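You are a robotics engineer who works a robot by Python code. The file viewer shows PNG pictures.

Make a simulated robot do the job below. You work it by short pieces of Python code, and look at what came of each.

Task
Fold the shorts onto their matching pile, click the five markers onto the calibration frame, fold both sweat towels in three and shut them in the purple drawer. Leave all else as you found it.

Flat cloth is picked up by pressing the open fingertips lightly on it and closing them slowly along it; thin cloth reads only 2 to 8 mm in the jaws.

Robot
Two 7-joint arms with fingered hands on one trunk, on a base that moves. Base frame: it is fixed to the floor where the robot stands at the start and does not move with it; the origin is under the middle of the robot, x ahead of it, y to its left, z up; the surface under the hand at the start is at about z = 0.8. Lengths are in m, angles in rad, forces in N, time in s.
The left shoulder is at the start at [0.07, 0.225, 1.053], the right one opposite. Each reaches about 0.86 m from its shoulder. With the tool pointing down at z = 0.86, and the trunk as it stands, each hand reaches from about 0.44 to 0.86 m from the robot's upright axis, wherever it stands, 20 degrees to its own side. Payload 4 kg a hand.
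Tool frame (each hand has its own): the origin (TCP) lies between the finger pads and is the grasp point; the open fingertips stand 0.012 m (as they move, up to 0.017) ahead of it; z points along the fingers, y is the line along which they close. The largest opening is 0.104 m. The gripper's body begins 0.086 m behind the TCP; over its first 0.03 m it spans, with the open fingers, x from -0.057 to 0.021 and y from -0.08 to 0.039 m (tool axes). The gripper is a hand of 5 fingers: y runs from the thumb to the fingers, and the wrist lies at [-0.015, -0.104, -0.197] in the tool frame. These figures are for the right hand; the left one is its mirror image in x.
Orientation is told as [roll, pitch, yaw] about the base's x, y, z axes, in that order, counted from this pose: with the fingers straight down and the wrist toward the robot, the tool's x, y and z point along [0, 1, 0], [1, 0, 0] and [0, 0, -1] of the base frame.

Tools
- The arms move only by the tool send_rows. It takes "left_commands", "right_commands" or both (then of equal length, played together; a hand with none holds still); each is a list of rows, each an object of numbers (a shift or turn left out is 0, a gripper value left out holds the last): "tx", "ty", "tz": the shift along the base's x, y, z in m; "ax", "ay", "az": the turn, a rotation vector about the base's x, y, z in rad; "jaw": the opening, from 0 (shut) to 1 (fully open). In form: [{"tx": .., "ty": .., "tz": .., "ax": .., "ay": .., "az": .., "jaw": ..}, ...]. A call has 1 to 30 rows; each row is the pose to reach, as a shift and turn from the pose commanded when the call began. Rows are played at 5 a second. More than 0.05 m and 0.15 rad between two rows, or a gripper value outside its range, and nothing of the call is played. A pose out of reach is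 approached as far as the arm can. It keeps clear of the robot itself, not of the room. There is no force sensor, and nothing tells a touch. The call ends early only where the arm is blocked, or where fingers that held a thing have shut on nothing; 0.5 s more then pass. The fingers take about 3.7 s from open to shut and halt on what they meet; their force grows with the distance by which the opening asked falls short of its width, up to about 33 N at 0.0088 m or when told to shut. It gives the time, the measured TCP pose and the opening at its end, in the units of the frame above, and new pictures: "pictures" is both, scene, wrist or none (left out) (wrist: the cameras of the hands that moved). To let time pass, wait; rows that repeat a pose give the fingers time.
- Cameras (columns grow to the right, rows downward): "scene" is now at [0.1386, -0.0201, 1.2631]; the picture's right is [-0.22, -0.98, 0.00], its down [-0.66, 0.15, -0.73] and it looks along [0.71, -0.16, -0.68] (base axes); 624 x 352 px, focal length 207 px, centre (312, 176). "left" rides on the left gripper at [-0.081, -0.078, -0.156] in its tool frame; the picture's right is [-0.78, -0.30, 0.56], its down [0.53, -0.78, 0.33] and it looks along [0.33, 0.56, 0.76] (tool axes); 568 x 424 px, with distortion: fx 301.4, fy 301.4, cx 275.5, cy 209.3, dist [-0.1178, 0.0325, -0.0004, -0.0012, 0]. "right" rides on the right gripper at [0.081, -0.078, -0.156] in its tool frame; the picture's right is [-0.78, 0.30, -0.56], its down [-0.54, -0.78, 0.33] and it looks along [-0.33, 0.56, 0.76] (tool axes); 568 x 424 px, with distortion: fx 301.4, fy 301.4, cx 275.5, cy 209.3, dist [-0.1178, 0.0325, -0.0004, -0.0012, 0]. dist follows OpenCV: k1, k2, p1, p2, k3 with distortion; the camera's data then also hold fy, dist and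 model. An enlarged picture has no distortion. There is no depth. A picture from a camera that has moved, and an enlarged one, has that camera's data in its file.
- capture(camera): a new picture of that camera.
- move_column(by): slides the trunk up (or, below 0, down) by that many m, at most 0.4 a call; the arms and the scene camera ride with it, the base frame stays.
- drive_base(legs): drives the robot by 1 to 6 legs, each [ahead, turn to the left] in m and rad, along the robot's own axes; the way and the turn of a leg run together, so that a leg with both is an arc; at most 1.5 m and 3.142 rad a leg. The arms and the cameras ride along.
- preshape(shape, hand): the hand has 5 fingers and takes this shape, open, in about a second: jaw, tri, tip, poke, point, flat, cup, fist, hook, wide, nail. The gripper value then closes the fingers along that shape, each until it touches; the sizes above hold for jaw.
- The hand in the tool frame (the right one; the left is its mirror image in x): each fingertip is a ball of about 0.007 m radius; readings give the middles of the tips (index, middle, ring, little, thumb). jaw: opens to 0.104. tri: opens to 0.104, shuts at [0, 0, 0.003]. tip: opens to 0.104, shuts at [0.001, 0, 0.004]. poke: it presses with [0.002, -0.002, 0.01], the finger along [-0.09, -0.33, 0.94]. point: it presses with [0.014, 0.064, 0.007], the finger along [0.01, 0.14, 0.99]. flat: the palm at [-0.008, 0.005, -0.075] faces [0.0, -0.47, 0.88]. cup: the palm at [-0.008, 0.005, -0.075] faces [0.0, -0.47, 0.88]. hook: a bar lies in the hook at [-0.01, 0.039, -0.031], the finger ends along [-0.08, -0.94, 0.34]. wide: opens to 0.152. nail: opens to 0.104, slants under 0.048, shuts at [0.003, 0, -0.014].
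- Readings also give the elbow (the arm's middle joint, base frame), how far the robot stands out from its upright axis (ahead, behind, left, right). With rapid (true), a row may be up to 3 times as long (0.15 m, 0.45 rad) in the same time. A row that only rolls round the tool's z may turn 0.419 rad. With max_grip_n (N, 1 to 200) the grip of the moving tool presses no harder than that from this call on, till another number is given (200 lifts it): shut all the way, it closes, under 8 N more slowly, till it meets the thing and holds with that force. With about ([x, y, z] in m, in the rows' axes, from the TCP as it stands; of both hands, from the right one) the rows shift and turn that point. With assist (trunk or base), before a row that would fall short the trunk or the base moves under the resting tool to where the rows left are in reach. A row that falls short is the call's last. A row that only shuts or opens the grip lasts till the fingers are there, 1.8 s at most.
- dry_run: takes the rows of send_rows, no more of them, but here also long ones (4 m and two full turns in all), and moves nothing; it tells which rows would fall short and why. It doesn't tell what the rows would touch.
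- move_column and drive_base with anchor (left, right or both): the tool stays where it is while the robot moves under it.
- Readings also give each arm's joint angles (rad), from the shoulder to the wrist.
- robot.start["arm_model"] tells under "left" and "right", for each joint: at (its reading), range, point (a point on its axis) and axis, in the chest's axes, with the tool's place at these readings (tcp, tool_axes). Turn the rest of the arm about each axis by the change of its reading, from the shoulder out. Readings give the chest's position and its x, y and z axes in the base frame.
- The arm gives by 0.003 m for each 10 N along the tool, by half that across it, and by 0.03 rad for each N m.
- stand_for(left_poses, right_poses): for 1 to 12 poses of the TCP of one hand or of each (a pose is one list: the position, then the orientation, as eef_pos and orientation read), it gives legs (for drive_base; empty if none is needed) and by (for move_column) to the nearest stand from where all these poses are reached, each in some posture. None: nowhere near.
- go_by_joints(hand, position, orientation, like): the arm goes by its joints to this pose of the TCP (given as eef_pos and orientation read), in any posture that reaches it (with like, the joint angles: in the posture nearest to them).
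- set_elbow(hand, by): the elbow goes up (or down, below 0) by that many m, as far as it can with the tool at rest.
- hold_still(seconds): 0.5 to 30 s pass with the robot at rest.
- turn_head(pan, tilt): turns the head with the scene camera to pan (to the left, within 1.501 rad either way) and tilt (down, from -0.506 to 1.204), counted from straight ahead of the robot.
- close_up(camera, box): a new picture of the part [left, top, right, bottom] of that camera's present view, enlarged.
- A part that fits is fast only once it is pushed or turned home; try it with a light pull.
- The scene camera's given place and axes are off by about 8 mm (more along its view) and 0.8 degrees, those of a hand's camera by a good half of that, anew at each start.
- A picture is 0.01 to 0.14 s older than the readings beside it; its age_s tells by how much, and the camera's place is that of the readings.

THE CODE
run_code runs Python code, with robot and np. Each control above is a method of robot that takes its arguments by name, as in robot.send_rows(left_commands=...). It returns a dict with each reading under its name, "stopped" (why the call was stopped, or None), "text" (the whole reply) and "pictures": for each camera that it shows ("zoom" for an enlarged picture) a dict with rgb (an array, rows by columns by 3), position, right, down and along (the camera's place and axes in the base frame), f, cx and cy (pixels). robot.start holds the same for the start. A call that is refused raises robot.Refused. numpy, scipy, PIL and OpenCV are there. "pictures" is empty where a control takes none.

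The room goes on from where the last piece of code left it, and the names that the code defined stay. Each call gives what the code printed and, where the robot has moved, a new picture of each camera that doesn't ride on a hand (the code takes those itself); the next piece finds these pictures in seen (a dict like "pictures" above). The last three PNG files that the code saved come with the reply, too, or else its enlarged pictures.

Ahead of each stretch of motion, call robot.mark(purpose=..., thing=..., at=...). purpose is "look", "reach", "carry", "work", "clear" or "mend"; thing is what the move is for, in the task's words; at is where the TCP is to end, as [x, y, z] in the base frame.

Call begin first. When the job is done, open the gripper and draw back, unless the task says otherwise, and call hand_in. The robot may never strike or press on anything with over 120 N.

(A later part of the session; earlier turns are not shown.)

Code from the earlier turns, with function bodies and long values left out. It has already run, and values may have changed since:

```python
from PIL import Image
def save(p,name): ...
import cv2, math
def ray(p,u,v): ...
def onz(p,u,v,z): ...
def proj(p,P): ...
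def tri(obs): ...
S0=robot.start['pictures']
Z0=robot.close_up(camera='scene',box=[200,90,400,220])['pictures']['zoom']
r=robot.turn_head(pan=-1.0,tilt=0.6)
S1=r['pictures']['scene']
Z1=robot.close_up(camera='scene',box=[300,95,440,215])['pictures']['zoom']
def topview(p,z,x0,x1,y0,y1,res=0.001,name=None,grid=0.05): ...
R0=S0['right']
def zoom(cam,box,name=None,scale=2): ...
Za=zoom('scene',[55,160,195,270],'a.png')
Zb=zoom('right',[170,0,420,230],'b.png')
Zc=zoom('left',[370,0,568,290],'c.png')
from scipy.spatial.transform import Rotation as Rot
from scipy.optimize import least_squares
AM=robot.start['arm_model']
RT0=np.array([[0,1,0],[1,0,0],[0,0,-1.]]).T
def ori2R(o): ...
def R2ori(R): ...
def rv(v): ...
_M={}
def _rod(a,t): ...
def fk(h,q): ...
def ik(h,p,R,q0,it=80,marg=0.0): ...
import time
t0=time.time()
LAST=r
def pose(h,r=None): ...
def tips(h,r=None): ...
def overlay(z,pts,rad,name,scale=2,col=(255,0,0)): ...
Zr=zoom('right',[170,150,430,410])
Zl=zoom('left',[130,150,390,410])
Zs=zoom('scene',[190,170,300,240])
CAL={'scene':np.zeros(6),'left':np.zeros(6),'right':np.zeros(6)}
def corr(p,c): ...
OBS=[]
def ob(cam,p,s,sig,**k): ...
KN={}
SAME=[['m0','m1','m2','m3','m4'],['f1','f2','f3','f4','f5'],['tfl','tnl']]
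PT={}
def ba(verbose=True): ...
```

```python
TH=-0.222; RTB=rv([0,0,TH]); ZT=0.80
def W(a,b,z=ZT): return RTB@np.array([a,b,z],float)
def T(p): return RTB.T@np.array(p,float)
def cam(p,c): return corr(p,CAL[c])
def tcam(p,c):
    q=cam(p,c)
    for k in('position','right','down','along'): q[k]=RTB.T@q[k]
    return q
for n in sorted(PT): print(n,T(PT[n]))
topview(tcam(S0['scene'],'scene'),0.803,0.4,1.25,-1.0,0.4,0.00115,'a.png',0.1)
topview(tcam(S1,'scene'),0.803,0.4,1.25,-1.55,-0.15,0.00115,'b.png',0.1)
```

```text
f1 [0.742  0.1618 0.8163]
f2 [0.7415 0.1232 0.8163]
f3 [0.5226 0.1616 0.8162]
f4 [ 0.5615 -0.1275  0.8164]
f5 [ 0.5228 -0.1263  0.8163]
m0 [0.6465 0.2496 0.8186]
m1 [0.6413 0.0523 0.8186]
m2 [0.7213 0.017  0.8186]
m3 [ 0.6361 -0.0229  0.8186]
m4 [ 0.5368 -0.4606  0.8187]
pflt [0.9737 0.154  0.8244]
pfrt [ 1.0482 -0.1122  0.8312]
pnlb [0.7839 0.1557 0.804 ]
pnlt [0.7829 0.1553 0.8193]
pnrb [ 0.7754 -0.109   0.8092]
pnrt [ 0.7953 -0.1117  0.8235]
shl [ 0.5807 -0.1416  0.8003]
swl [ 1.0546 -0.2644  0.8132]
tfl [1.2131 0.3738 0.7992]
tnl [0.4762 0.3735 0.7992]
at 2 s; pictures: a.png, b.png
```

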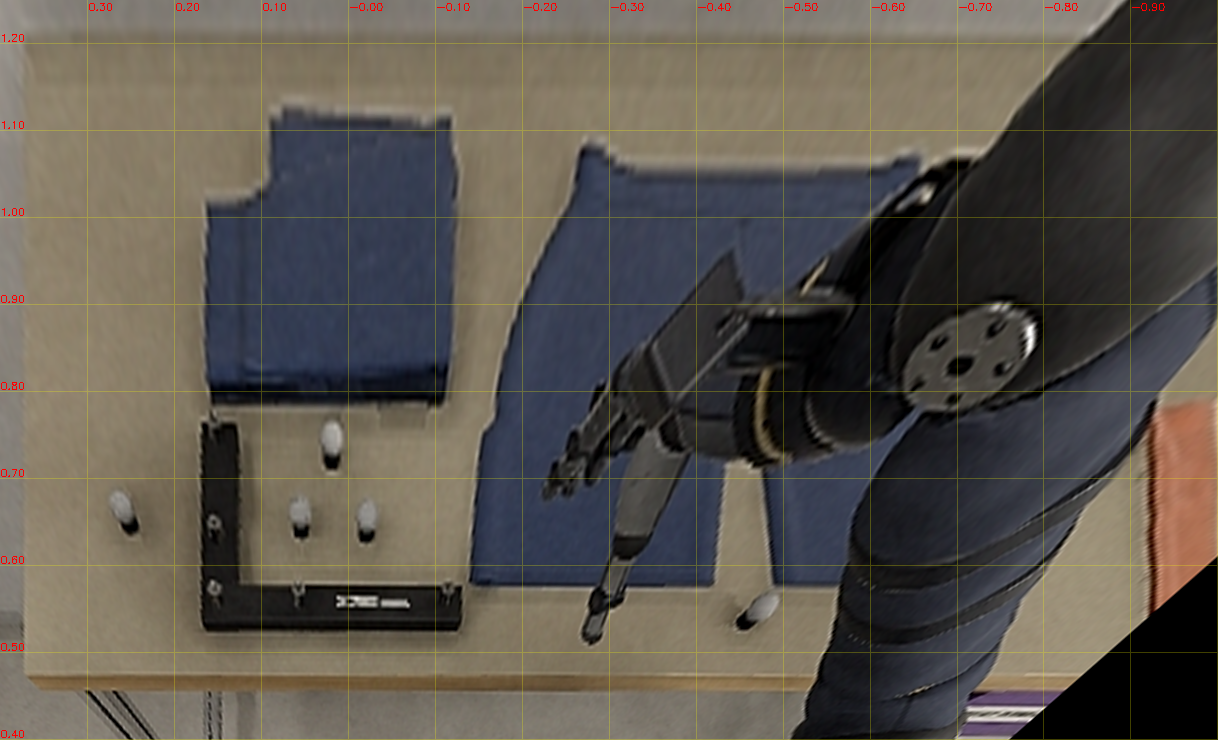

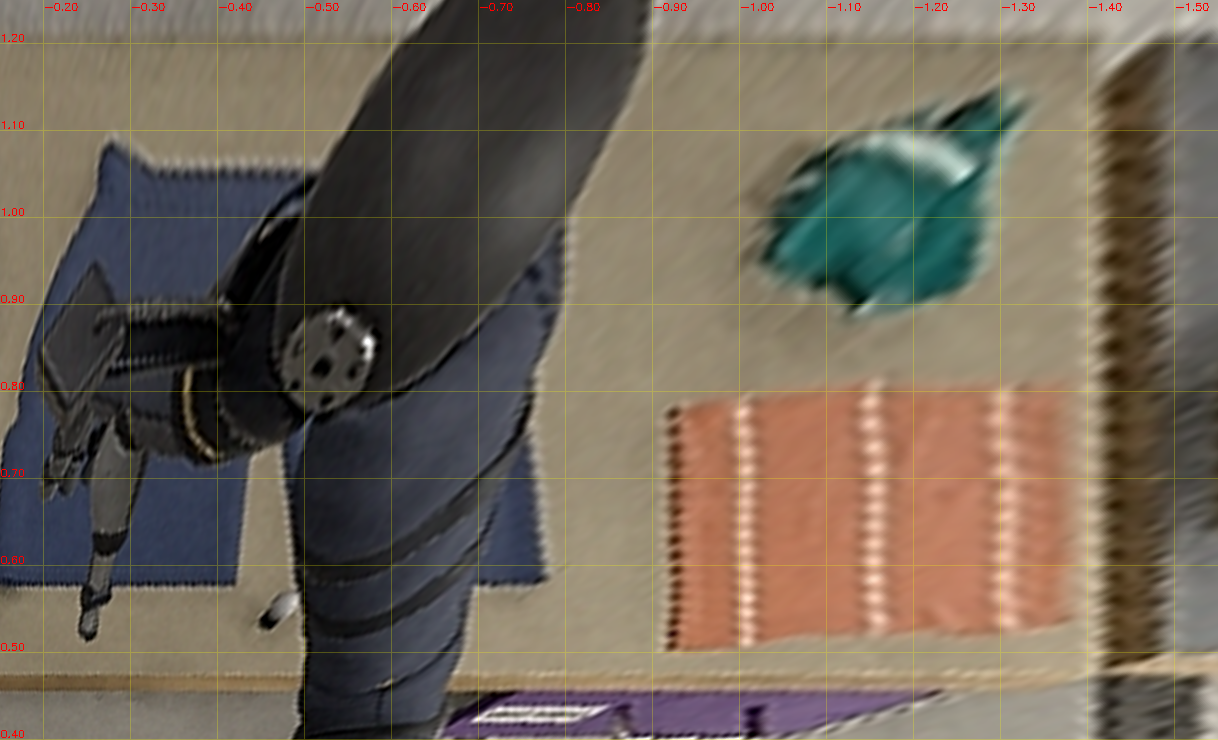

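```python
robot.mark(purpose='look',thing='floor in front of the table',at=[0.41,-0.274,0.947])
r=robot.turn_head(pan=-0.2,tilt=1.2); LAST=r
S2=r['pictures']['scene']; print({k:v for k,v in S2.items() if k!='rgb'})
Image.fromarray(S2['rgb']).resize((1248,704),Image.LANCZOS).save('a.png')
```

```text
{'position': array([ 0.1087, -0.012 ,  1.2287]), 'right': array([-0.1996, -0.9799,  0.    ]), 'down': array([-0.913 ,  0.186 , -0.3631]), 'along': array([ 0.3558, -0.0724, -0.9318]), 'f': 207.4, 'cx': 312.0, 'cy': 176.0, 'age_s': 0.035}
at 3 s; pictures: scene, a.png
```

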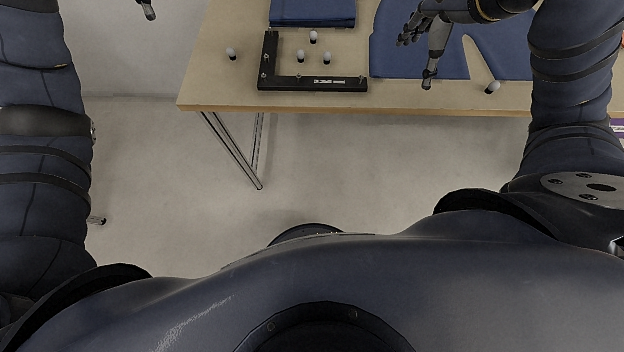

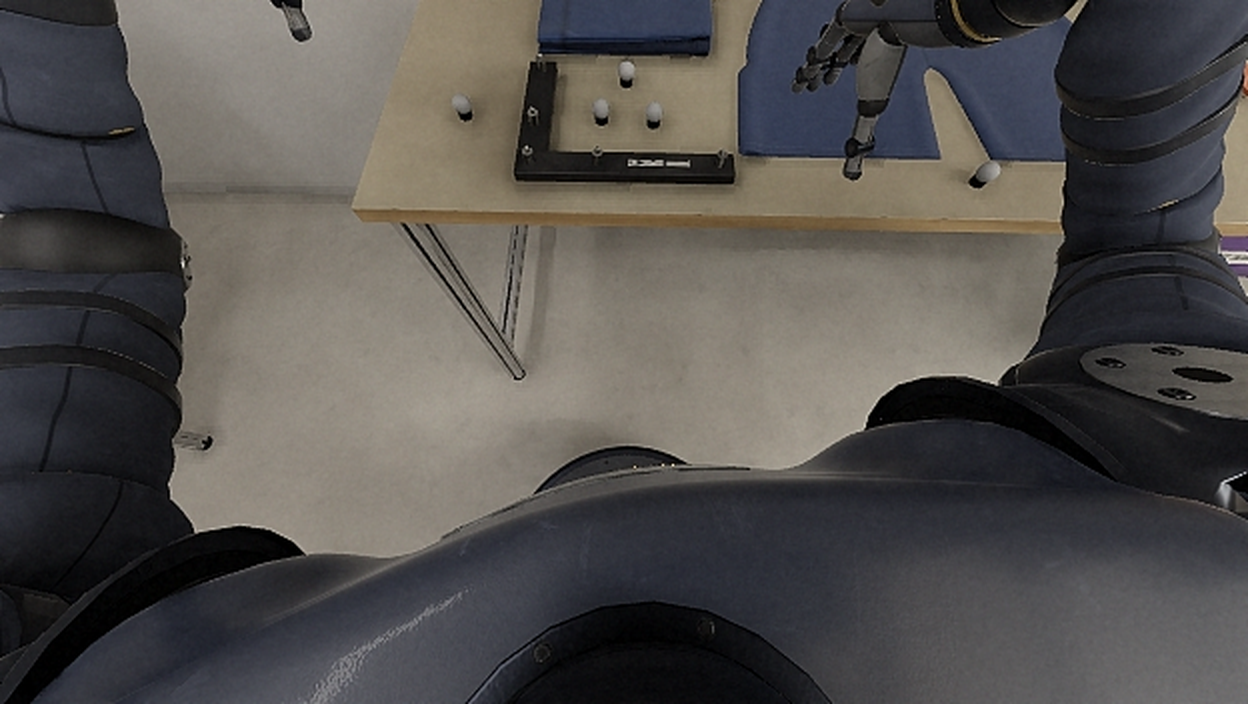

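```python
c=cam(S2,'scene')
for z in (0.1,0.2,0.3,0.4):
    P=[onz(c,u/2,v/2,z) for u,v in[(536,492),(570,462),(625,446),(685,463)]]
    print(z,[np.round(p[:2],3) for p in P],[round(np.hypot(*p[:2]),3) for p in P])
    P=[onz(cam(R0,'right'),u,v,z) for u,v in[(0,337),(22,365),(36,400),(35,423)]]
    print('   ',[np.round(p[:2],3) for p in P],[round(np.hypot(*p[:2]),3) for p in P])
print('leg',T(onz(c,260,189,0)),'other',T(onz(c,105,221,0)))
for z in (1.0,1.05,1.1): print('chest',onz(c,350,232,z))
print('crotch',T(onz(c,930/2,68/2,0.802)),T(onz(c,941/2,159/2,0.802)),T(onz(c,989/2,160/2,0.802)),T(onz(c,738/2,154/2,0.802)))
print('edge',[T(onz(c,u/2,v/2,0.80)) for u,v in [(353,208),(700,214),(1055,221)]])
```

```text
0.1 [array([0.216, 0.195]), array([0.273, 0.097]), array([ 0.284, -0.055]), array([ 0.207, -0.202])] [np.float64(0.291), np.float64(0.289), np.float64(0.289), np.float64(0.29)]
    [array([ 0.265, -0.059]), array([ 0.228, -0.138]), array([ 0.171, -0.211]), array([ 0.128, -0.238])] [np.float64(0.271), np.float64(0.267), np.float64(0.272), np.float64(0.271)]
0.2 [array([0.206, 0.177]), array([0.258, 0.087]), array([ 0.268, -0.051]), array([ 0.198, -0.185])] [np.float64(0.272), np.float64(0.272), np.float64(0.273), np.float64(0.271)]
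    [array([ 0.272, -0.073]), array([ 0.239, -0.144]), array([ 0.188, -0.21 ]), array([ 0.149, -0.234])] [np.float64(0.282), np.float64(0.279), np.float64(0.282), np.float64(0.278)]
0.3 [array([0.197, 0.159]), array([0.243, 0.078]), array([ 0.252, -0.047]), array([ 0.19 , -0.168])] [np.float64(0.253), np.float64(0.256), np.float64(0.257), np.float64(0.253)]
    [array([ 0.279, -0.086]), array([ 0.25, -0.15]), array([ 0.204, -0.208]), array([ 0.17, -0.23])] [np.float64(0.292), np.float64(0.291), np.float64(0.292), np.float64(0.286)]
0.4 [array([0.187, 0.141]), array([0.229, 0.069]), array([ 0.237, -0.043]), array([ 0.181, -0.151])] [np.float64(0.234), np.float64(0.239), np.float64(0.241), np.float64(0.235)]
    [array([ 0.287, -0.1  ]), array([ 0.261, -0.156]), array([ 0.221, -0.207]), array([ 0.191, -0.226])] [np.float64(0.304), np.float64(0.304), np.float64(0.303), np.float64(0.296)]
leg [0.5099 0.3384 0.    ] other [0.2985 1.2235 0.    ]
chest [ 0.1247 -0.0559  1.    ]
chest [ 0.1207 -0.0456  1.05  ]
chest [ 0.1167 -0.0354  1.1   ]
crotch [ 0.7626 -0.4535  0.802 ] [ 0.5742 -0.4193  0.802 ] [ 0.5737 -0.4856  0.802 ] [ 0.5777 -0.1387  0.802 ]
edge [array([0.4758, 0.3703, 0.8   ]), array([ 0.4746, -0.0807,  0.8   ]), array([ 0.472 , -0.5408,  0.8   ])]
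at 3 s; pictures: none, as the robot has not moved
```

```python
def ike(h,p,R,q0,eld,it=60,marg=0.03):
    # IK with the elbow pulled toward direction eld in the null space
    m=_M[h]; q=np.clip(np.array(q0,float),m['lo']+marg,m['hi']-marg); eld=np.array(eld,float)
    for k in range(it):
        pp,RR,P,A=fk(h,q)
        e=np.r_[p-pp,0.3*Rot.from_matrix(R@RR.T).as_rotvec()]
        J=np.vstack([np.cross(A,pp-P).T,0.3*A.T])
        g=np.zeros(7); g[:3]=np.cross(A[:3],P[3]-P[:3])@eld
        g*=1.5*(k<it*0.5)
        act=np.ones(7)
        for _ in range(3):
            Ja=J*act; Ji=Ja.T@np.linalg.inv(Ja@Ja.T+1e-4*np.eye(6)); ga=g*act
            dq=Ji@e+ga-Ji@(Ja@ga)
            bad=(((q>=m['hi']-marg-1e-6)&(dq>0))|((q<=m['lo']+marg+1e-6)&(dq<0)))&(act>0)
            if not bad.any(): break
            act[bad]=0
        if k>=it*0.5 and np.linalg.norm(e)<3e-4: break
        s=np.abs(dq).max()
        if s>0.3: dq*=0.3/s
        q=np.clip(q+dq,m['lo']+marg,m['hi']-marg)
    return q,np.linalg.norm(e)
def caps(h,q):
    p,R,P,A=fk(h,q); sx=1 if h=='right' else -1
    hc=p+R@np.array([-0.017*sx,-0.02,-0.09]); cm=p+R@np.array([0.081*sx,-0.078,-0.156])
    return [(P[1],P[3],0.06),(P[3],P[5],0.052),(P[5],hc,0.048),(hc,p+R@np.array([-0.012*sx,0,-0.02]),0.035),(cm,P[6],0.028)]
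def segd(a,b,c,d):
    t=np.linspace(0,1,9)[:,None]; X=a+t*(b-a); u=d-c; s=np.clip((X-c)@u/max(u@u,1e-9),0,1)
    return np.linalg.norm(X-(c+s[:,None]*u),axis=1).min()
def clear2(cl,cr): return min(segd(a,b,c,d)-r1-r2 for a,b,r1 in cl for c,d,r2 in cr)
def bodyclear(cs): return min(segd(a,b,np.array([0,0,0.25]),np.array([0,0,-0.4]))-r-0.14 for a,b,r in cs[1:])
def tochest(st,p,R):
    a,b,hd,col=st; Rz=rv([0,0,hd]); return Rz.T@(np.array(p,float)-[a,b,1.053+col]),Rz.T@R
def TR(yaw,lean=0,roll=0):  # table frame: yaw about z, then lean (fingers toward +a), then roll (fingers toward +b)
    return rv([roll,0,0])@rv([0,-lean,0])@rv([0,0,yaw])@RT0
Q0={'left':[0.7,0.6,-0.3,1.7,0.6,-1.5,0.6],'right':[0.7,0.6,-0.3,1.7,0.6,-1.5,0.6]}
def evalpath(st,PL,PR,verbose=False,eld=(0,1,0.3)):
    q=dict(Q0); out=[]
    for i in range(len(PL)):
        C={};E={}
        for h,PP in(('left',PL),('right',PR)):
            p,R=tochest(st,*PP[i]); sy=1 if h=='left' else -1
            q[h],E[h]=ike(h,p,R,q[h],[eld[0],eld[1]*sy,eld[2]],it=40 if i==0 else 24); C[h]=caps(h,q[h])
        ez=min(C[h][0][1][2] for h in C)+1.053+st[3]
        out.append([E['left'],E['right'],clear2(C['left'],C['right']),min(bodyclear(C['left']),bodyclear(C['right'])),ez])
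        if verbose: print(np.round(out[-1],3),np.round(q['left'],2),np.round(q['right'],2))
    o=np.array(out); return np.round([o[:,0].max(),o[:,1].max(),o[:,2].min(),o[:,3].min(),o[:,4].min()],3)
t0=time.time()
ss=np.linspace(0,np.pi,4)
res=[]
for hd in (0,-0.35,-0.7):
  for b in (-0.45,-0.35,-0.25):
    for col in (0.0,0.12):
      for yl,yr in ((-1.57,1.57),(-1.2,1.2),(-1.57,-1.57),(-1.2,-1.2)):
        PL=[((1.015,-0.458-0.18*np.cos(s),0.81+0.13*np.sin(s)),TR(yl,0.2)) for s in ss]
        PR=[((0.615,-0.458-0.295*np.cos(s),0.81+0.2*np.sin(s)),TR(yr)) for s in ss]
        e=evalpath((0.28,b,hd,col),PL,PR); print(hd,b,col,yl,yr,e)
print(time.time()-t0)
```

```text
0 -0.45 0.0 -1.57 1.57 [0.09  0.27  0.089 0.084 0.994]
0 -0.45 0.0 -1.2 1.2 [0.033 0.272 0.164 0.069 1.023]
0 -0.45 0.0 -1.57 -1.57 [ 0.09   0.157 -0.075  0.095  0.994]
0 -0.45 0.0 -1.2 -1.2 [ 0.033  0.133 -0.01   0.098  1.018]
0 -0.45 0.12 -1.57 1.57 [ 0.11   0.    -0.002  0.093  1.053]
0 -0.45 0.12 -1.2 1.2 [0.052 0.321 0.191 0.072 1.084]
0 -0.45 0.12 -1.57 -1.57 [ 0.11   0.146 -0.059  0.122  1.006]
0 -0.45 0.12 -1.2 -1.2 [ 0.052  0.128 -0.035  0.098  1.016]
0 -0.35 0.0 -1.57 1.57 [0.107 0.18  0.043 0.087 1.017]
0 -0.35 0.0 -1.2 1.2 [0.088 0.181 0.131 0.071 1.007]
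0 -0.35 0.0 -1.57 -1.57 [ 0.107  0.098 -0.098  0.088  1.017]
0 -0.35 0.0 -1.2 -1.2 [ 0.088  0.058 -0.041  0.098  1.007]
0 -0.35 0.12 -1.57 1.57 [0.123 0.238 0.072 0.094 1.082]
0 -0.35 0.12 -1.2 1.2 [0.106 0.239 0.151 0.07  1.085]
0 -0.35 0.12 -1.57 -1.57 [ 0.123  0.085 -0.06   0.094  1.039]
0 -0.35 0.12 -1.2 -1.2 [ 0.106  0.053 -0.013  0.101  1.057]
0 -0.25 0.0 -1.57 1.57 [0.176 0.095 0.075 0.093 1.008]
0 -0.25 0.0 -1.2 1.2 [0.165 0.095 0.073 0.075 0.999]
0 -0.25 0.0 -1.57 -1.57 [0.176 0.246 0.103 0.165 1.008]
0 -0.25 0.0 -1.2 -1.2 [0.165 0.234 0.089 0.096 0.999]
0 -0.25 0.12 -1.57 1.57 [0.188 0.156 0.086 0.106 1.07 ]
0 -0.25 0.12 -1.2 1.2 [0.184 0.156 0.085 0.086 1.081]
0 -0.25 0.12 -1.57 -1.57 [ 0.188  0.075 -0.064  0.095  1.07 ]
0 -0.25 0.12 -1.2 -1.2 [0.184 0.271 0.082 0.112 1.081]
-0.35 -0.45 0.0 -1.57 1.57 [0.    0.152 0.046 0.093 1.017]
-0.35 -0.45 0.0 -1.2 1.2 [0.    0.142 0.058 0.082 0.953]
-0.35 -0.45 0.0 -1.57 -1.57 [0.    0.241 0.066 0.053 0.956]
-0.35 -0.45 0.0 -1.2 -1.2 [0.    0.293 0.075 0.084 1.032]
-0.35 -0.45 0.12 -1.57 1.57 [0.019 0.149 0.073 0.093 1.006]
-0.35 -0.45 0.12 -1.2 1.2 [0.    0.148 0.042 0.055 0.924]
-0.35 -0.45 0.12 -1.57 -1.57 [ 0.019  0.224  0.034 -0.171  0.853]
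-0.35 -0.45 0.12 -1.2 -1.2 [0.    0.207 0.04  0.035 0.928]
-0.35 -0.35 0.0 -1.57 1.57 [0.043 0.    0.06  0.089 1.   ]
-0.35 -0.35 0.0 -1.2 1.2 [ 0.088  0.    -0.008  0.063  1.013]
-0.35 -0.35 0.0 -1.57 -1.57 [0.043 0.16  0.054 0.099 1.   ]
-0.35 -0.35 0.0 -1.2 -1.2 [ 0.088  0.144 -0.032  0.084  0.999]
-0.35 -0.35 0.12 -1.57 1.57 [0.069 0.    0.107 0.089 1.059]
-0.35 -0.35 0.12 -1.2 1.2 [0.081 0.    0.038 0.063 1.08 ]
-0.35 -0.35 0.12 -1.57 -1.57 [0.069 0.144 0.036 0.093 0.992]
-0.35 -0.35 0.12 -1.2 -1.2 [ 0.081  0.128 -0.062  0.069  0.976]
-0.35 -0.25 0.0 -1.57 1.57 [0.113 0.    0.038 0.086 1.013]
-0.35 -0.25 0.0 -1.2 1.2 [0.088 0.    0.098 0.067 1.01 ]
-0.35 -0.25 0.0 -1.57 -1.57 [ 0.113  0.088 -0.061  0.102  1.018]
-0.35 -0.25 0.0 -1.2 -1.2 [0.088 0.065 0.023 0.078 1.013]
-0.35 -0.25 0.12 -1.57 1.57 [0.143 0.    0.075 0.086 1.078]
-0.35 -0.25 0.12 -1.2 1.2 [0.124 0.    0.165 0.067 1.068]
-0.35 -0.25 0.12 -1.57 -1.57 [ 0.143  0.075 -0.036  0.103  1.038]
-0.35 -0.25 0.12 -1.2 -1.2 [0.124 0.057 0.057 0.093 1.042]
-0.7 -0.45 0.0 -1.57 1.57 [0.    0.174 0.025 0.077 0.892]
-0.7 -0.45 0.0 -1.2 1.2 [ 0.     0.236 -0.01   0.066  0.97 ]
-0.7 -0.45 0.0 -1.57 -1.57 [ 0.     0.322 -0.042 -0.094  1.029]
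-0.7 -0.45 0.0 -1.2 -1.2 [ 0.     0.306 -0.035 -0.076  1.036]
-0.7 -0.45 0.12 -1.57 1.57 [0.    0.244 0.038 0.046 0.929]
-0.7 -0.45 0.12 -1.2 1.2 [ 0.     0.255  0.003 -0.015  0.891]
-0.7 -0.45 0.12 -1.57 -1.57 [ 0.     0.319  0.014 -0.136  0.871]
-0.7 -0.45 0.12 -1.2 -1.2 [ 0.     0.335  0.021 -0.181  0.874]
-0.7 -0.35 0.0 -1.57 1.57 [0.    0.122 0.063 0.089 1.026]
-0.7 -0.35 0.0 -1.2 1.2 [0.    0.09  0.033 0.063 0.937]
-0.7 -0.35 0.0 -1.57 -1.57 [0.    0.251 0.058 0.051 1.026]
-0.7 -0.35 0.0 -1.2 -1.2 [ 0.     0.321  0.046 -0.047  1.039]
-0.7 -0.35 0.12 -1.57 1.57 [0.    0.132 0.09  0.075 1.001]
-0.7 -0.35 0.12 -1.2 1.2 [0.    0.08  0.051 0.036 0.924]
-0.7 -0.35 0.12 -1.57 -1.57 [ 0.     0.19   0.016 -0.188  0.875]
-0.7 -0.35 0.12 -1.2 -1.2 [ 0.     0.166  0.029 -0.134  0.873]
-0.7 -0.25 0.0 -1.57 1.57 [0.1   0.    0.015 0.086 0.998]
-0.7 -0.25 0.0 -1.2 1.2 [0.    0.    0.037 0.067 1.015]
-0.7 -0.25 0.0 -1.57 -1.57 [0.1   0.157 0.006 0.081 0.996]
-0.7 -0.25 0.0 -1.2 -1.2 [0.    0.14  0.028 0.049 0.973]
-0.7 -0.25 0.12 -1.57 1.57 [0.087 0.    0.06  0.086 1.057]
-0.7 -0.25 0.12 -1.2 1.2 [0.117 0.    0.067 0.067 1.078]
-0.7 -0.25 0.12 -1.57 -1.57 [ 0.087  0.138 -0.011  0.049  0.968]
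-0.7 -0.25 0.12 -1.2 -1.2 [ 0.117  0.096 -0.032 -0.104  0.873]
3.6344797611236572
at 3 s; pictures: none, as the robot has not moved
```

```python
def rodv(a,t):
    a=np.asarray(a,float);K=np.array([[0,-a[2],a[1]],[a[2],0,-a[0]],[-a[1],a[0],0]]);t=np.asarray(t)[...,None,None]
    return np.eye(3)+np.sin(t)*K+(1-np.cos(t))*(K@K)
def sp1(k,p,q):
    pp=p-(p@k)[...,None]*k; qq=q-(q@k)[...,None]*k
    return np.arctan2(np.cross(pp,qq)@k,(pp*qq).sum(-1))
def dec3(R,k1,k2,k3,sgn):
    q=R@k3; p=np.broadcast_to(k3,q.shape); c=k1@k2
    al=(c*(p@k2)-q@k1)/(c*c-1); be=(c*(q@k1)-p@k2)/(c*c-1); n=np.cross(k1,k2)
    g=np.sqrt(np.maximum(0,(1-al**2-be**2-2*al*be*c)/(n@n)))*sgn
    z=al[:,None]*k1+be[:,None]*k2+g[:,None]*n
    t2=sp1(k2,p,z); t1=sp1(k1,z,q)
    R3=np.swapaxes(rodv(k1,t1)@rodv(k2,t2),1,2)@R
    t3=sp1(k3,np.broadcast_to(k2,q.shape),R3@k2)
    return np.stack([t1,t2,t3],1)
for h,m in _M.items():
    m['S']=m['pt'][1];m['E']=m['pt'][3];m['Wr']=m['pt'][5]; m['wt']=m['R'].T@(m['Wr']-m['tcp'])
    g=np.linspace(0.2,m['hi'][3],400); w=rodv(m['ax'][3],g-m['q0'][3])@(m['Wr']-m['E'])+m['E']-m['S']
    d=np.linalg.norm(w,axis=1); i=d.argmax(); m['g']=g[i:][::-1]; m['d']=d[i:][::-1]; print(h,m['wt'],d.max(),d.min(),g[i])
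def aik(h,p,R,n=48,marg=0.03):
    m=_M[h]; w=p+R@m['wt']-m['S']; d=np.linalg.norm(w)
    if d>m['d'][-1] or d<m['d'][0]: return np.zeros((0,7)),np.zeros((0,3)),d
    q4=np.interp(d,m['d'],m['g']); R4=_rod(m['ax'][3],q4-m['q0'][3]); w0=R4@(m['Wr']-m['E'])+m['E']-m['S']
    u0=w0/np.linalg.norm(w0);u=w/d; ax=np.cross(u0,u); s=np.linalg.norm(ax)
    Ra=_rod(ax/s,math.atan2(s,u0@u)) if s>1e-9 else np.eye(3)
    Rs=rodv(u,np.linspace(-np.pi,np.pi,n,endpoint=False))@Ra
    Rw=np.swapaxes(Rs@R4,1,2)@(R@m['R'].T); El=Rs@(m['E']-m['S'])+m['S']
    Q=[];EE=[]
    for s1 in(1,-1):
        a=dec3(Rs,*m['ax'][:3],s1)
        for s2 in(1,-1):
            b=dec3(Rw,*m['ax'][4:],s2)
            q=np.c_[a,np.full(n,q4-m['q0'][3]),b]+m['q0']; q=(q+np.pi)%(2*np.pi)-np.pi
            ok=((q>m['lo']+marg)&(q<m['hi']-marg)).all(1); Q.append(q[ok]);EE.append(El[ok])
    return np.concatenate(Q),np.concatenate(EE),d
for h in _M:
    p,R,_,_=fk(h,np.array(Q0[h])); Q,E,d=aik(h,p,R); print(len(Q),max(np.linalg.norm(fk(h,q)[0]-p) for q in Q))
def sols(h,st,p,R,n=36):
    pc,Rc=tochest(st,p,R); Q,E,d=aik(h,pc,Rc,n)
    ok=(Q[:,5]<0.05)&(E[:,2]+1.053+st[3]>0.89)&(E[:,1]*(1 if h=='left' else -1)>0.1) if len(Q) else []
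    return Q[ok],E[ok],d
def evalpath(st,PL,PR,verbose=False):
    out=[]
    for l,r_ in zip(PL,PR):
        QL,EL,dl=sols('left',st,*l);QR,ER,dr=sols('right',st,*r_)
        if len(QL)==0 or len(QR)==0:
            if verbose: print('no',len(QL),len(QR),dl,dr); continue
            return None
        ql=QL[np.argmax(EL[:,1]-0.3*EL[:,2])];qr=QR[np.argmax(-ER[:,1]-0.3*ER[:,2])]
        cl,cr=caps('left',ql),caps('right',qr)
        out.append([clear2(cl,cr),min(bodyclear(cl),bodyclear(cr)),max(dl,dr),min(len(QL),len(QR))])
        if verbose: print(np.round(out[-1],3),np.round(ql,2),np.round(qr,2))
    o=np.array(out); return np.round([o[:,0].min(),o[:,1].min(),o[:,2].max(),o[:,3].min()],3)
t0=time.time();res=[]
ss=np.linspace(0,np.pi,5)
for a in (0.26,0.29):
 for hd in (0,-0.2,-0.4,-0.6):
  for b in (-0.5,-0.45,-0.4,-0.35,-0.3):
    for col in (0.0,0.12):
      for yl,yr in ((-1.57,1.57),(-1.2,1.57),(-1.2,1.2)):
       for lean in (0,0.3):
        PL=[((1.015,-0.458-0.18*np.cos(s),0.81+0.13*np.sin(s)),TR(yl,lean)) for s in ss]
        PR=[((0.615,-0.458-0.295*np.cos(s),0.81+0.2*np.sin(s)),TR(yr)) for s in ss]
        e=evalpath((a,b,hd,col),PL,PR)
        if e is not None: print(a,hd,b,col,yl,yr,lean,e)
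print(time.time()-t0)
```

```text
left [ 0.015  -0.1044 -0.1973] 0.6408422281334577 0.23657877404767264 0.2
right [-0.015  -0.1044 -0.1973] 0.6408870840475153 0.2366103131895461 0.2
50 0.00023775080941786388
49 0.00019821229365937318
0.29 -0.2 -0.4 0.0 -1.2 1.57 0.3 [0.043 0.087 0.634 4.   ]
0.29 -0.2 -0.4 0.0 -1.2 1.2 0.3 [0.01  0.075 0.634 2.   ]
0.29 -0.4 -0.35 0.12 -1.2 1.2 0.3 [0.068 0.059 0.639 4.   ]
0.29 -0.6 -0.3 0.12 -1.2 1.2 0.3 [0.07  0.05  0.624 3.   ]
2.9502503871917725
at 3 s; pictures: none, as the robot has not moved
```

```python
def TL(h,yaw,lean=0,tilt=0):
    # yaw about z; lean about the closing line with the index side going down; tilt about tool x (fingertips toward the finger side when >0)
    sx=1 if h=='right' else -1
    return rv([0,0,yaw])@rv([-sx*lean,0,0])@rv([0,-tilt,0])@RT0
print(TL('left',-1.57,0.4)[:,2],TL('right',1.57,0.4)[:,2],TL('right',0,0,0.4)[:,2])
t0=time.time();res=[]
for a in (0.27,):
 for hd in (-0.2,-0.35,-0.5,-0.65):
  for b in (-0.42,-0.38,-0.34,-0.3,-0.26):
    for col in (0.0,0.06,0.12):
      for dy in (0.2,0.4):
       for lean in (0.35,0.55):
        PL=[((1.0,-0.458-0.195*np.cos(s),0.81+0.13*np.sin(s)),TL('left',-1.57+dy*np.cos(s),lean)) for s in ss]
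        PR=[((0.63,-0.458-0.295*np.cos(s),0.81+0.2*np.sin(s)),TL('right',1.57)) for s in ss]
        e=evalpath((a,b,hd,col),PL,PR)
        if e is not None: print(a,hd,b,col,dy,lean,e)
print(time.time()-t0)
```

```text
[ 0.3894  0.0003 -0.9211] [ 0.3894 -0.0003 -0.9211] [ 0.3894  0.     -0.9211]
0.27 -0.35 -0.34 0.0 0.2 0.55 [0.077 0.111 0.637 5.   ]
1.9878342151641846
at 3 s; pictures: none, as the robot has not moved
```

```python
def rmap(h,R,z,col,xs=np.arange(0.95,0.1,-0.05),ys=np.arange(0.7,-0.71,-0.05)):
    print(h,'col',col,' y from %.2f to %.2f'%(ys[0],ys[-1]))
    for x in xs:
        s=''
        for y in ys:
            n=len(sols(h,(0,0,0,col),(x,y,z),R)[0]); s+=('|' if abs(y)<1e-6 else '.') if n==0 else str(min(n,9))
        print('%.2f'%x,s)
rmap('right',TL('right',1.57),0.81,0.06)
rmap('right',TL('right',1.95),0.81,0.06)
rmap('right',TL('right',1.95),1.0,0.06)
rmap('left',TL('left',-0.9,0.5),0.81,0.06)
rmap('left',TL('left',-1.4,0.5),0.81,0.06)
```

```text
right col 0.06  y from 0.70 to -0.70
0.95 ..............|..............
0.90 ..............|..............
0.85 ..............|..............
0.80 ..............|..............
0.75 ..............|..............
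0.70 ..............|..............
0.65 .............99999999........
0.60 ...........999999999999......
0.55 ..........999999999999999....
0.50 .........99999999999999999...
0.45 .........999999989899999999..
0.40 ........69999999899999999999.
0.35 ........69999998999999999999.
0.30 ........689999988999999999999
0.25 ........3799999....9999999996
0.20 .........68999|.....999999999
0.15 .........3678.|......99999999
right col 0.06  y from 0.70 to -0.70
0.95 ..............|..............
0.90 ..............|..............
0.85 ..............|..............
0.80 ..............|..............
0.75 ..............|..............
0.70 ..............|..............
0.65 ..............|..............
0.60 ............9999999999.......
0.55 ...........9999999999999.....
0.50 ..........999999999999999....
0.45 .........89999999999999777...
0.40 .........999999989999999985..
0.35 .........9999999899999999995.
0.30 ........39999998899999999999.
0.25 .........89999988899999999999
0.20 .........689999.....999999999
0.15 .........47899|......99999999
right col 0.06  y from 0.70 to -0.70
0.95 ..............|..............
0.90 ..............|..............
0.85 ..............|..............
0.80 ..............|..............
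0.75 ..............|..............
0.70 ..............|..............
0.65 ..............|.99...........
0.60 ............9999999986.......
0.55 ...........9999988999982.....
0.50 ..........999999999999994....
0.45 .........89999999999999997...
0.40 .........999999999999997753..
0.35 .........999999999999999654..
0.30 ........29999999999999998972.
0.25 .........9999999999999999999.
0.20 .........79999|.....999999992
0.15 .........5999.|......99999996
left col 0.06  y from 0.70 to -0.70
0.95 ..............|..............
0.90 ..............|..............
0.85 ..............|..............
0.80 .......9999999|..............
0.75 .....999999999997............
0.70 ...999999999999998...........
0.65 ..9999999999999999...........
0.60 .999999999999999998..........
0.55 9999999999888999999..........
0.50 9999999999988999999..........
0.45 9999999999978999997..........
0.40 999999999...8999986..........
0.35 99999999......99874..........
0.30 9999999.......97751..........
0.25 999999........|21............
0.20 999999........|21............
0.15 999999........|222...........
left col 0.06  y from 0.70 to -0.70
0.95 ..............|..............
0.90 ..............|..............
0.85 ..............|..............
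0.80 ..............|..............
0.75 .......9999999999............
0.70 .....9999999999999...........
0.65 ....999999999999999..........
0.60 ...99999999999999997.........
0.55 ..999999998889999999.........
0.50 .9999999999888999999.........
0.45 .9999999999978999998.........
0.40 99999999999878999997.........
0.35 9999999999....999986.........
0.30 99999999......|99864.........
0.25 99999999......|.7641.........
0.20 99999999......|.642..........
0.15 99999999......|.331..........
at 3 s; pictures: none, as the robot has not moved
```

```python
def fold1(al=1.0,ar=0.63,y0=-1.15,y1=-1.75,lean=0.5,r0=1.45,r1=1.45,n=5):
    ss=np.linspace(0,np.pi,n)
    PL=[((al,-0.455-0.19*np.cos(s),0.81+0.13*np.sin(s)),TL('left',y0+(y1-y0)*s/np.pi,lean)) for s in ss]
    PR=[((ar,-0.455-0.285*np.cos(s),0.81+0.2*np.sin(s)),TL('right',r0+(r1-r0)*s/np.pi)) for s in ss]
    return PL,PR
res=[]
PL,PR=fold1()
for a in (0.28,0.30):
 for hd in np.arange(-0.7,0.01,0.1):
  for b in np.arange(-0.46,-0.24,0.02):
    for col in (-0.05,0.0,0.05,0.1):
        e=evalpath((a,b,hd,col),PL,PR)
        if e is not None: res.append([a,hd,b,col,*e])
res=np.array(res); print(len(res)); print(res[np.argsort(res[:,6])][:40])
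```

```text
91
[[ 0.3   -0.6   -0.28  -0.05   0.036  0.076  0.601  2.   ]
 [ 0.3   -0.3   -0.38   0.     0.043  0.079  0.603  2.   ]
 [ 0.3   -0.4   -0.34  -0.05   0.034  0.073  0.604  4.   ]
 [ 0.3   -0.6   -0.28   0.     0.059  0.076  0.604  3.   ]
 [ 0.3   -0.5   -0.32   0.05   0.081  0.072  0.605  1.   ]
 [ 0.3   -0.4   -0.34   0.     0.053  0.073  0.607  4.   ]
 [ 0.3   -0.7   -0.24  -0.05   0.049  0.072  0.608  4.   ]
 [ 0.3   -0.5   -0.3   -0.05   0.042  0.073  0.609  6.   ]
 [ 0.3   -0.1   -0.44  -0.05   0.015  0.086  0.609  4.   ]
 [ 0.3   -0.2   -0.4   -0.05   0.027  0.085  0.611  5.   ]
 [ 0.3   -0.6   -0.28   0.05   0.093  0.076  0.611  5.   ]
 [ 0.3   -0.7   -0.24   0.     0.07   0.072  0.611  4.   ]
 [ 0.3   -0.3   -0.38   0.05   0.07   0.079  0.611  3.   ]
 [ 0.3   -0.5   -0.3    0.     0.064  0.073  0.612  6.   ]
 [ 0.3   -0.1   -0.44   0.     0.029  0.086  0.612  4.   ]
 [ 0.3   -0.7   -0.26   0.1    0.11   0.073  0.614  2.   ]
 [ 0.3   -0.3   -0.36  -0.05   0.038  0.075  0.614  7.   ]
 [ 0.3   -0.2   -0.4    0.     0.043  0.085  0.614  6.   ]
 [ 0.3   -0.4   -0.34   0.05   0.083  0.073  0.614  5.   ]
 [ 0.3   -0.5   -0.32   0.1    0.098  0.072  0.616  4.   ]
 [ 0.3   -0.6   -0.26  -0.05   0.053  0.073  0.616  7.   ]
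 [ 0.3   -0.3   -0.36   0.     0.057  0.075  0.617  6.   ]
 [ 0.3   -0.7   -0.24   0.05   0.102  0.072  0.618  5.   ]
 [ 0.3   -0.4   -0.32  -0.05   0.049  0.072  0.618  7.   ]
 [ 0.3   -0.6   -0.26   0.     0.073  0.073  0.619  6.   ]
 [ 0.3   -0.5   -0.3    0.05   0.093  0.073  0.619  6.   ]
 [ 0.28  -0.4   -0.34  -0.05   0.042  0.093  0.619  3.   ]
 [ 0.3   -0.1   -0.44   0.05   0.052  0.086  0.619  5.   ]
 [ 0.3   -0.    -0.46  -0.05   0.012  0.08   0.62   7.   ]
 [ 0.3   -0.2   -0.42   0.1    0.077  0.092  0.62   2.   ]
 [ 0.3   -0.1   -0.42  -0.05   0.029  0.092  0.621  7.   ]
 [ 0.3   -0.4   -0.32   0.     0.067  0.072  0.621  7.   ]
 [ 0.3   -0.2   -0.4    0.05   0.068  0.085  0.621  6.   ]
 [ 0.28  -0.4   -0.34   0.     0.061  0.093  0.622  4.   ]
 [ 0.3   -0.3   -0.38   0.1    0.09   0.079  0.622  5.   ]
 [ 0.3   -0.6   -0.28   0.1    0.113  0.076  0.622  6.   ]
 [ 0.28  -0.5   -0.3   -0.05   0.053  0.093  0.623  5.   ]
 [ 0.3   -0.    -0.46   0.     0.023  0.08   0.623  6.   ]
 [ 0.28  -0.7   -0.24   0.     0.076  0.092  0.623  2.   ]
 [ 0.3   -0.2   -0.38  -0.05   0.041  0.079  0.624  8.   ]]
at 3 s; pictures: none, as the robot has not moved
```

```python
sil=[(305,556),(400,557),(440,540),(530,495),(600,475),(690,464),(790,467),(850,435)]
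for u,v in sil:
    P=onz(c,u/2,v/2,0.78); print(P, round(P[0]*math.cos(0.4)+P[1]*math.sin(0.4),3))
```

```text
[0.1375 0.3008 0.78  ] 0.244
[0.1175 0.2103 0.78  ] 0.19
[0.1248 0.1715 0.78  ] 0.182
[0.1485 0.0791 0.78  ] 0.168
[0.1531 0.0049 0.78  ] 0.143
[ 0.1445 -0.0906  0.78  ] 0.098
[ 0.1197 -0.1935  0.78  ] 0.035
[ 0.1383 -0.2696  0.78  ] 0.022
at 3 s; pictures: none, as the robot has not moved
```

```python
def base(r=None):
    r=r or LAST; x,y,h=r['robot x, y, heading']; p=T([x,y,0]); return np.array([p[0],p[1],h-TH])
def stand(r=None):
    r=r or LAST; return (*base(r),r['chest position'][2]-1.053)
def simlegs(s,legs):
    a,b,h=s
    for d,t in legs:
        ch=d*(np.sinc(t/2/np.pi)); a+=ch*math.cos(h+t/2); b+=ch*math.sin(h+t/2); h+=t
    return np.array([a,b,h])
def brief(r):
    global LAST; LAST=r
    s='t %.1f stop %s base %s col %.3f'%(r['time_s'],r['stopped'],np.round(base(r),4),r['chest position'][2]-1.053)
    for h in('left','right'):
        p,R=pose(h,r); s+='\n %s %s ori %s gap %.4f elbow %s q %s'%(h,T(p),np.round(R2ori(RTB.T@R),3),r[h+'_finger_gap'],np.round(T(r[h+'_elbow']),2),np.round(r[h+'_joint angles'],2))
    ex=[l for l in r['text'].split('\n') if not any(l.startswith(k) for k in('time_s','left_','right_','trunk travel','robot x','stands out','chest ','head pan'))]
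    print(s); 
    if ex: print(' '.join(ex))
    return r
s0=base(); goal=np.array([0.285,-0.33,-0.4])
f=lambda x: simlegs(s0,[[0,x[0]],[x[1],0],[0.16,x[2]]])-goal
x=least_squares(f,[-1.1,0.3,0.5]).x; legs=[[0,x[0]],[x[1],0],[0.16,x[2]]]; print(legs)
robot.mark(purpose='reach',thing='shorts',at=W(0.63,-0.74,0.95).tolist())
brief(robot.move_column(by=0.04))
brief(robot.drive_base(legs=[[float(a),float(b)] for a,b in legs]))
r=brief(robot.turn_head(pan=0.2,tilt=0.9))
S3=r['pictures']['scene']
topview(tcam(S3,'scene'),0.803,0.4,1.25,-1.0,0.4,0.00115,'a.png',0.1)
```

```text
[[0, np.float64(-1.1725027755649713)], [np.float64(0.28111288449090743), 0], [0.16, np.float64(0.5555027755649714)]]
t 4.2 stop None base [-0.0003 -0.0014  0.217 ] col 0.040
 left [0.5438 0.307  1.0484] ori [0.    0.002 0.22 ] gap 0.1037 elbow [0.28 0.41 1.  ] q [ 1.22  0.39 -0.5   1.71  0.64 -2.01  0.57]
 right [ 0.4607 -0.1775  0.9863] ori [ 0.    -0.002  0.224] gap 0.1037 elbow [ 0.32 -0.43  0.96] q [ 0.75  0.95 -0.17  2.43  1.11 -2.    0.85]
t 11.2 stop None base [ 0.2868 -0.3242 -0.392 ] col 0.040
 left [ 0.909  -0.3881  1.0489] ori [ 0.     0.    -0.392] gap 0.1037 elbow [ 0.76 -0.15  1.  ] q [ 1.22  0.39 -0.5   1.7   0.64 -2.01  0.57]
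 right [ 0.5626 -0.7362  0.9867] ori [ 0.    -0.002 -0.391] gap 0.1037 elbow [ 0.3  -0.86  0.96] q [ 0.75  0.95 -0.17  2.43  1.11 -2.    0.85]
t 12.4 stop None base [ 0.2868 -0.3242 -0.392 ] col 0.040
 left [ 0.9094 -0.388   1.0486] ori [ 0.     0.002 -0.392] gap 0.1037 elbow [ 0.76 -0.15  1.  ] q [ 1.22  0.39 -0.5   1.7   0.64 -2.01  0.57]
 right [ 0.5631 -0.7362  0.9865] ori [ 0.    -0.002 -0.391] gap 0.1037 elbow [ 0.3  -0.86  0.96] q [ 0.75  0.95 -0.17  2.43  1.11 -2.    0.85]
at 12 s; pictures: scene, a.png
```

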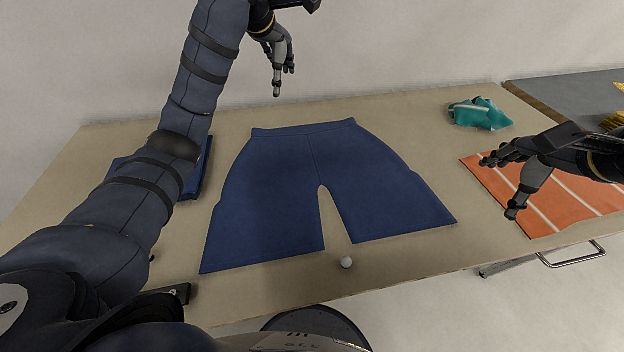

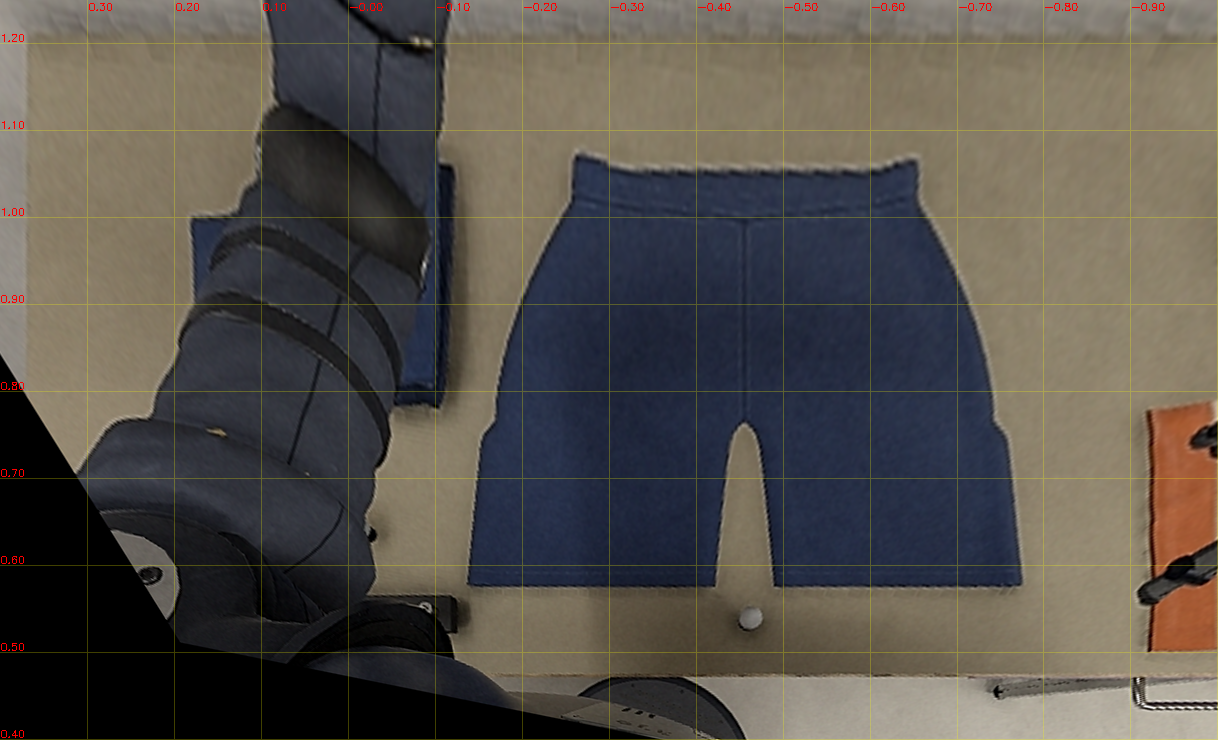

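```python
from scipy.interpolate import PchipInterpolator, CubicHermiteSpline
CMD={};JAW={'left':1.0,'right':1.0}
def tpose(h,r=None):
    p,R=pose(h,r); return T(p),RTB.T@R
def sync(hs=('left','right')):
    for h in hs: CMD[h]=tpose(h)
sync()
def mkrow(h,p,R,j,ref=None):
    p0,R0=ref or CMD[h]; d=RTB@(np.array(p,float)-p0); w=RTB@Rot.from_matrix(R@R0.T).as_rotvec()
    row=dict(tx=d[0],ty=d[1],tz=d[2],ax=w[0],ay=w[1],az=w[2])
    if j is not None: row['jaw']=float(np.clip(j,0,1))
    return {k:round(float(v),5) for k,v in row.items()}
def interp(h,keys,ease=(True,True)):
    # keys: (n_rows, p, R, jaw); None keeps the last
    p,R=CMD[h]; j=JAW[h]; ts=[0];X=[np.r_[p,j,0]];Rs=[R];ang=0
    for n,pp,RR,jj in keys:
        p=p if pp is None else np.array(pp,float); R2=R if RR is None else RR; j=j if jj is None else jj
        ang+=Rot.from_matrix(R2@R.T).magnitude()+1e-6; R=R2
        ts.append(ts[-1]+n);X.append(np.r_[p,j,ang]);Rs.append(R)
    ts=np.array(ts,float);X=np.array(X); D=PchipInterpolator(ts,X).derivative()(ts)
    if ease[0]: D[0]=0.5*(X[1]-X[0])/(ts[1]-ts[0])
    if ease[1]: D[-1]=0.3*(X[-1]-X[-2])/(ts[-1]-ts[-2])
    sp=CubicHermiteSpline(ts,X,D); out=[]
    for t in np.arange(1,ts[-1]+0.5):
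        x=sp(t); i=min(np.searchsorted(ts,t-1e-9)-1,len(ts)-2); f=np.clip((x[4]-X[i,4])/(X[i+1,4]-X[i,4]),0,1)
        out.append((x[:3],rv(f*Rot.from_matrix(Rs[i+1]@Rs[i].T).as_rotvec())@Rs[i],float(np.interp(t,ts,X[:,3]))))
    return out
def maxstep(h,seq):
    P=[CMD[h]]+[s[:2] for s in seq]
    return max(np.linalg.norm(a[0]-b[0]) for a,b in zip(P,P[1:])),max(Rot.from_matrix(a[1]@b[1].T).magnitude() for a,b in zip(P,P[1:]))
def play(seqs,pictures=None,quiet=False,**kw):
    global LAST
    n=max(len(s) for s in seqs.values())
    for h in seqs:
        seqs[h]=list(seqs[h])+[seqs[h][-1]]*(n-len(seqs[h]))
        d,a=maxstep(h,seqs[h]); k=3 if kw.get('rapid') else 1
        assert d<0.0499*k and a<0.1499*k,(h,d,a)
    for i in range(0,n,30):
        args={h+'_commands':[mkrow(h,*s) for s in seqs[h][i:i+30]] for h in seqs}
        if pictures and i+30>=n: args['pictures']=pictures
        r=robot.send_rows(**args,**kw); LAST=r
        for h in seqs:
            e=seqs[h][i:i+30][-1]; CMD[h]=(np.array(e[0]),e[1]); JAW[h]=e[2] if e[2] is not None else JAW[h]
        if r['stopped']:
            print('STOPPED',r['stopped']); brief(r); sync(seqs.keys()); return r
    if not quiet: brief(r)
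    for h in seqs:
        p,R=tpose(h); print('  ',h,'err',np.round((p-CMD[h][0])*1000,1),'mm',np.round(Rot.from_matrix(R@CMD[h][1].T).as_rotvec(),3),'gap',r[h+'_finger_gap'])
    return r
def go(L=None,R=None,**kw):
    s={}
    if L: s['left']=interp('left',L)
    if R: s['right']=interp('right',R)
    return play(s,**kw)
def dry(L=None,R=None):
    a={}
    if L: a['left_commands']=[mkrow('left',p,R_,None) for p,R_ in L]
    if R: a['right_commands']=[mkrow('right',p,R_,None) for p,R_ in R]
    r=robot.dry_run(**a); print(r['text']); return r
ss=np.linspace(0,np.pi,9)
for lean in (0.35,0.5):
    PL=[((1.003,-0.456-0.165*np.cos(s),0.81+0.12*np.sin(s)),TL('left',-1.2-0.6*s/np.pi,lean)) for s in ss]
    PR=[((0.615,-0.456-0.28*np.cos(s),0.815+0.2*np.sin(s)),TL('right',1.5)) for s in ss]
    evalpath(stand(),PL,PR,True)
    dry([((1.003,-0.621,0.86),PL[0][1])]+PL,[((0.615,-0.736,0.86),PR[0][1])]+PR)
```

```text
[ 0.201  0.239  0.63  11.   ] [ 1.34 -0.07 -1.28  0.5   1.05 -0.8  -0.32] [ 0.95  1.   -0.97  1.66  1.89 -1.51 -1.34]
[ 0.203  0.26   0.618 12.   ] [ 1.4   0.04 -1.3   0.67  1.13 -0.89 -0.36] [ 1.2   1.03 -1.09  1.74  2.02 -1.53 -1.2 ]
[ 0.2    0.287  0.597 10.   ] [ 1.45  0.2  -1.3   0.88  1.22 -0.96 -0.4 ] [ 1.25  0.93 -0.96  1.86  2.02 -1.59 -0.92]
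[ 0.192  0.226  0.572 12.   ] [ 1.47  0.38 -1.29  1.07  1.33 -1.01 -0.48] [ 1.47  0.79 -1.11  1.97  2.07 -1.45 -0.65]
[ 0.184  0.148  0.548 10.   ] [ 1.45  0.56 -1.27  1.21  1.43 -1.04 -0.61] [ 1.61  0.55 -1.22  2.01  2.01 -1.29 -0.39]
[ 0.162  0.092  0.533 14.   ] [ 1.4   0.72 -1.22  1.3   1.54 -1.06 -0.78] [ 1.63  0.26 -1.29  1.97  1.84 -1.18 -0.15]
[ 0.094  0.074  0.528 14.   ] [ 1.31  0.83 -1.16  1.33  1.63 -1.07 -0.98] [ 1.4  -0.05 -1.25  1.87  1.51 -1.29 -0.01]
[ 0.066  0.08   0.533 10.   ] [ 1.2   0.89 -1.11  1.3   1.71 -1.07 -1.19] [ 1.2  -0.21 -1.33  1.76  1.27 -1.29 -0.03]
[0.086 0.086 0.546 7.   ] [ 1.11  0.87 -1.09  1.23  1.77 -1.05 -1.38] [ 0.95 -0.25 -1.37  1.67  1.06 -1.29 -0.14]
every row is in reach
left fingertips at the last pose, as now bent (base frame): [[0.885, -0.555, 0.805], [0.899, -0.563, 0.81], [0.912, -0.57, 0.82], [0.92, -0.571, 0.843], [0.941, -0.452, 0.808]]
right fingertips at the last pose, as now bent (base frame): [[0.572, -0.25, 0.812], [0.589, -0.254, 0.811], [0.605, -0.259, 0.815], [0.619, -0.265, 0.834], [0.544, -0.363, 0.813]]
[ 0.184  0.243  0.619 11.   ] [ 1.31 -0.04 -1.31  0.65  0.79 -0.82 -0.14] [ 0.95  1.   -0.97  1.66  1.89 -1.51 -1.34]
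[ 0.189  0.264  0.603 12.   ] [ 1.37  0.07 -1.32  0.82  0.89 -0.88 -0.21] [ 1.2   1.03 -1.09  1.74  2.02 -1.53 -1.2 ]
[ 0.188  0.291  0.578 10.   ] [ 1.42  0.23 -1.32  1.02  1.   -0.94 -0.28] [ 1.25  0.93 -0.96  1.86  2.02 -1.59 -0.92]
[ 0.179  0.226  0.55  12.   ] [ 1.44  0.41 -1.3   1.21  1.12 -0.97 -0.38] [ 1.47  0.79 -1.11  1.97  2.07 -1.45 -0.65]
[ 0.172  0.148  0.523 10.   ] [ 1.42  0.6  -1.27  1.36  1.24 -0.98 -0.52] [ 1.61  0.55 -1.22  2.01  2.01 -1.29 -0.39]
[ 0.168  0.092  0.506 14.   ] [ 1.35  0.77 -1.2   1.45  1.37 -0.97 -0.72] [ 1.63  0.26 -1.29  1.97  1.84 -1.18 -0.15]
[ 0.102  0.074  0.501 14.   ] [ 1.24  0.89 -1.12  1.48  1.49 -0.95 -0.94] [ 1.4  -0.05 -1.25  1.87  1.51 -1.29 -0.01]
[ 0.074  0.08   0.506 10.   ] [ 1.11  0.95 -1.05  1.45  1.6  -0.93 -1.18] [ 1.2  -0.21 -1.33  1.76  1.27 -1.29 -0.03]
[0.089 0.086 0.521 7.   ] [ 1.02  0.94 -1.03  1.37  1.69 -0.91 -1.39] [ 0.95 -0.25 -1.37  1.67  1.06 -1.29 -0.14]
every row is in reach
left fingertips at the last pose, as now bent (base frame): [[0.885, -0.555, 0.805], [0.899, -0.563, 0.812], [0.91, -0.569, 0.824], [0.915, -0.568, 0.847], [0.941, -0.452, 0.808]]
right fingertips at the last pose, as now bent (base frame): [[0.572, -0.25, 0.812], [0.589, -0.254, 0.811], [0.605, -0.259, 0.815], [0.619, -0.265, 0.834], [0.544, -0.363, 0.813]]
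at 12 s; pictures: scene
```

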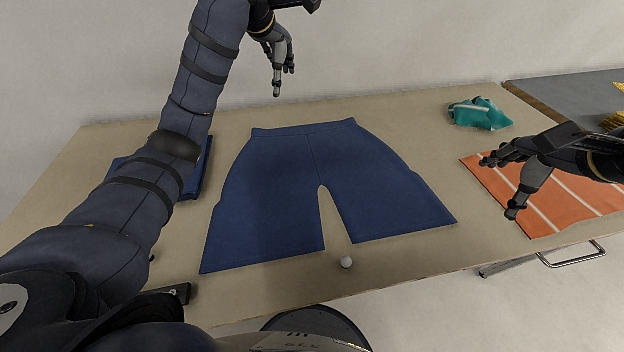

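```python
RL=TL('left',-1.2,0.4); RR=TL('right',1.5)
robot.mark(purpose='reach',thing='shorts',at=W(0.615,-0.74,0.815).tolist())
r=go(L=[(15,(1.003,-0.618,0.875),RL,0.5),(3,(1.003,-0.618,0.84),None,None)],
     R=[(16,(0.612,-0.738,0.865),RR,0.5),(2,(0.612,-0.738,0.84),None,None)],pictures='wrist')
for h in('left','right'): print(h,r[h+'_fingertips'],[T(p) for p in tips(h)])
def show(p,name,scale=2):
    im=Image.fromarray(p['rgb']); im.resize((im.width*scale,im.height*scale),Image.LANCZOS).save(name)
def drop(h,z=0.803): return [np.r_[p[:2],z] for p in tips(h)[[0,1,4]]]
overlay(cam(r['pictures']['left'],'left'),drop('left'),0.004,'a.png');overlay(cam(r['pictures']['right'],'right'),drop('right'),0.004,'b.png')
```

```text
Traceback (most recent call last):
  File "code19", line 4, in <module>
    r=go(L=[(15,(1.003,-0.618,0.875),RL,0.5),(3,(1.003,-0.618,0.84),None,None)],
  File "code18", line 55, in go
    return play(s,**kw)
  File "code18", line 38, in play
    assert d<0.0499*k and a<0.1499*k,(h,d,a)
           ^^^^^^^^^^^^^^^^^^^^^^^^^
AssertionError: ('right', np.float64(0.01408409943426403), 0.16366182954370606)
at 12 s; pictures: none, as the robot has not moved
```

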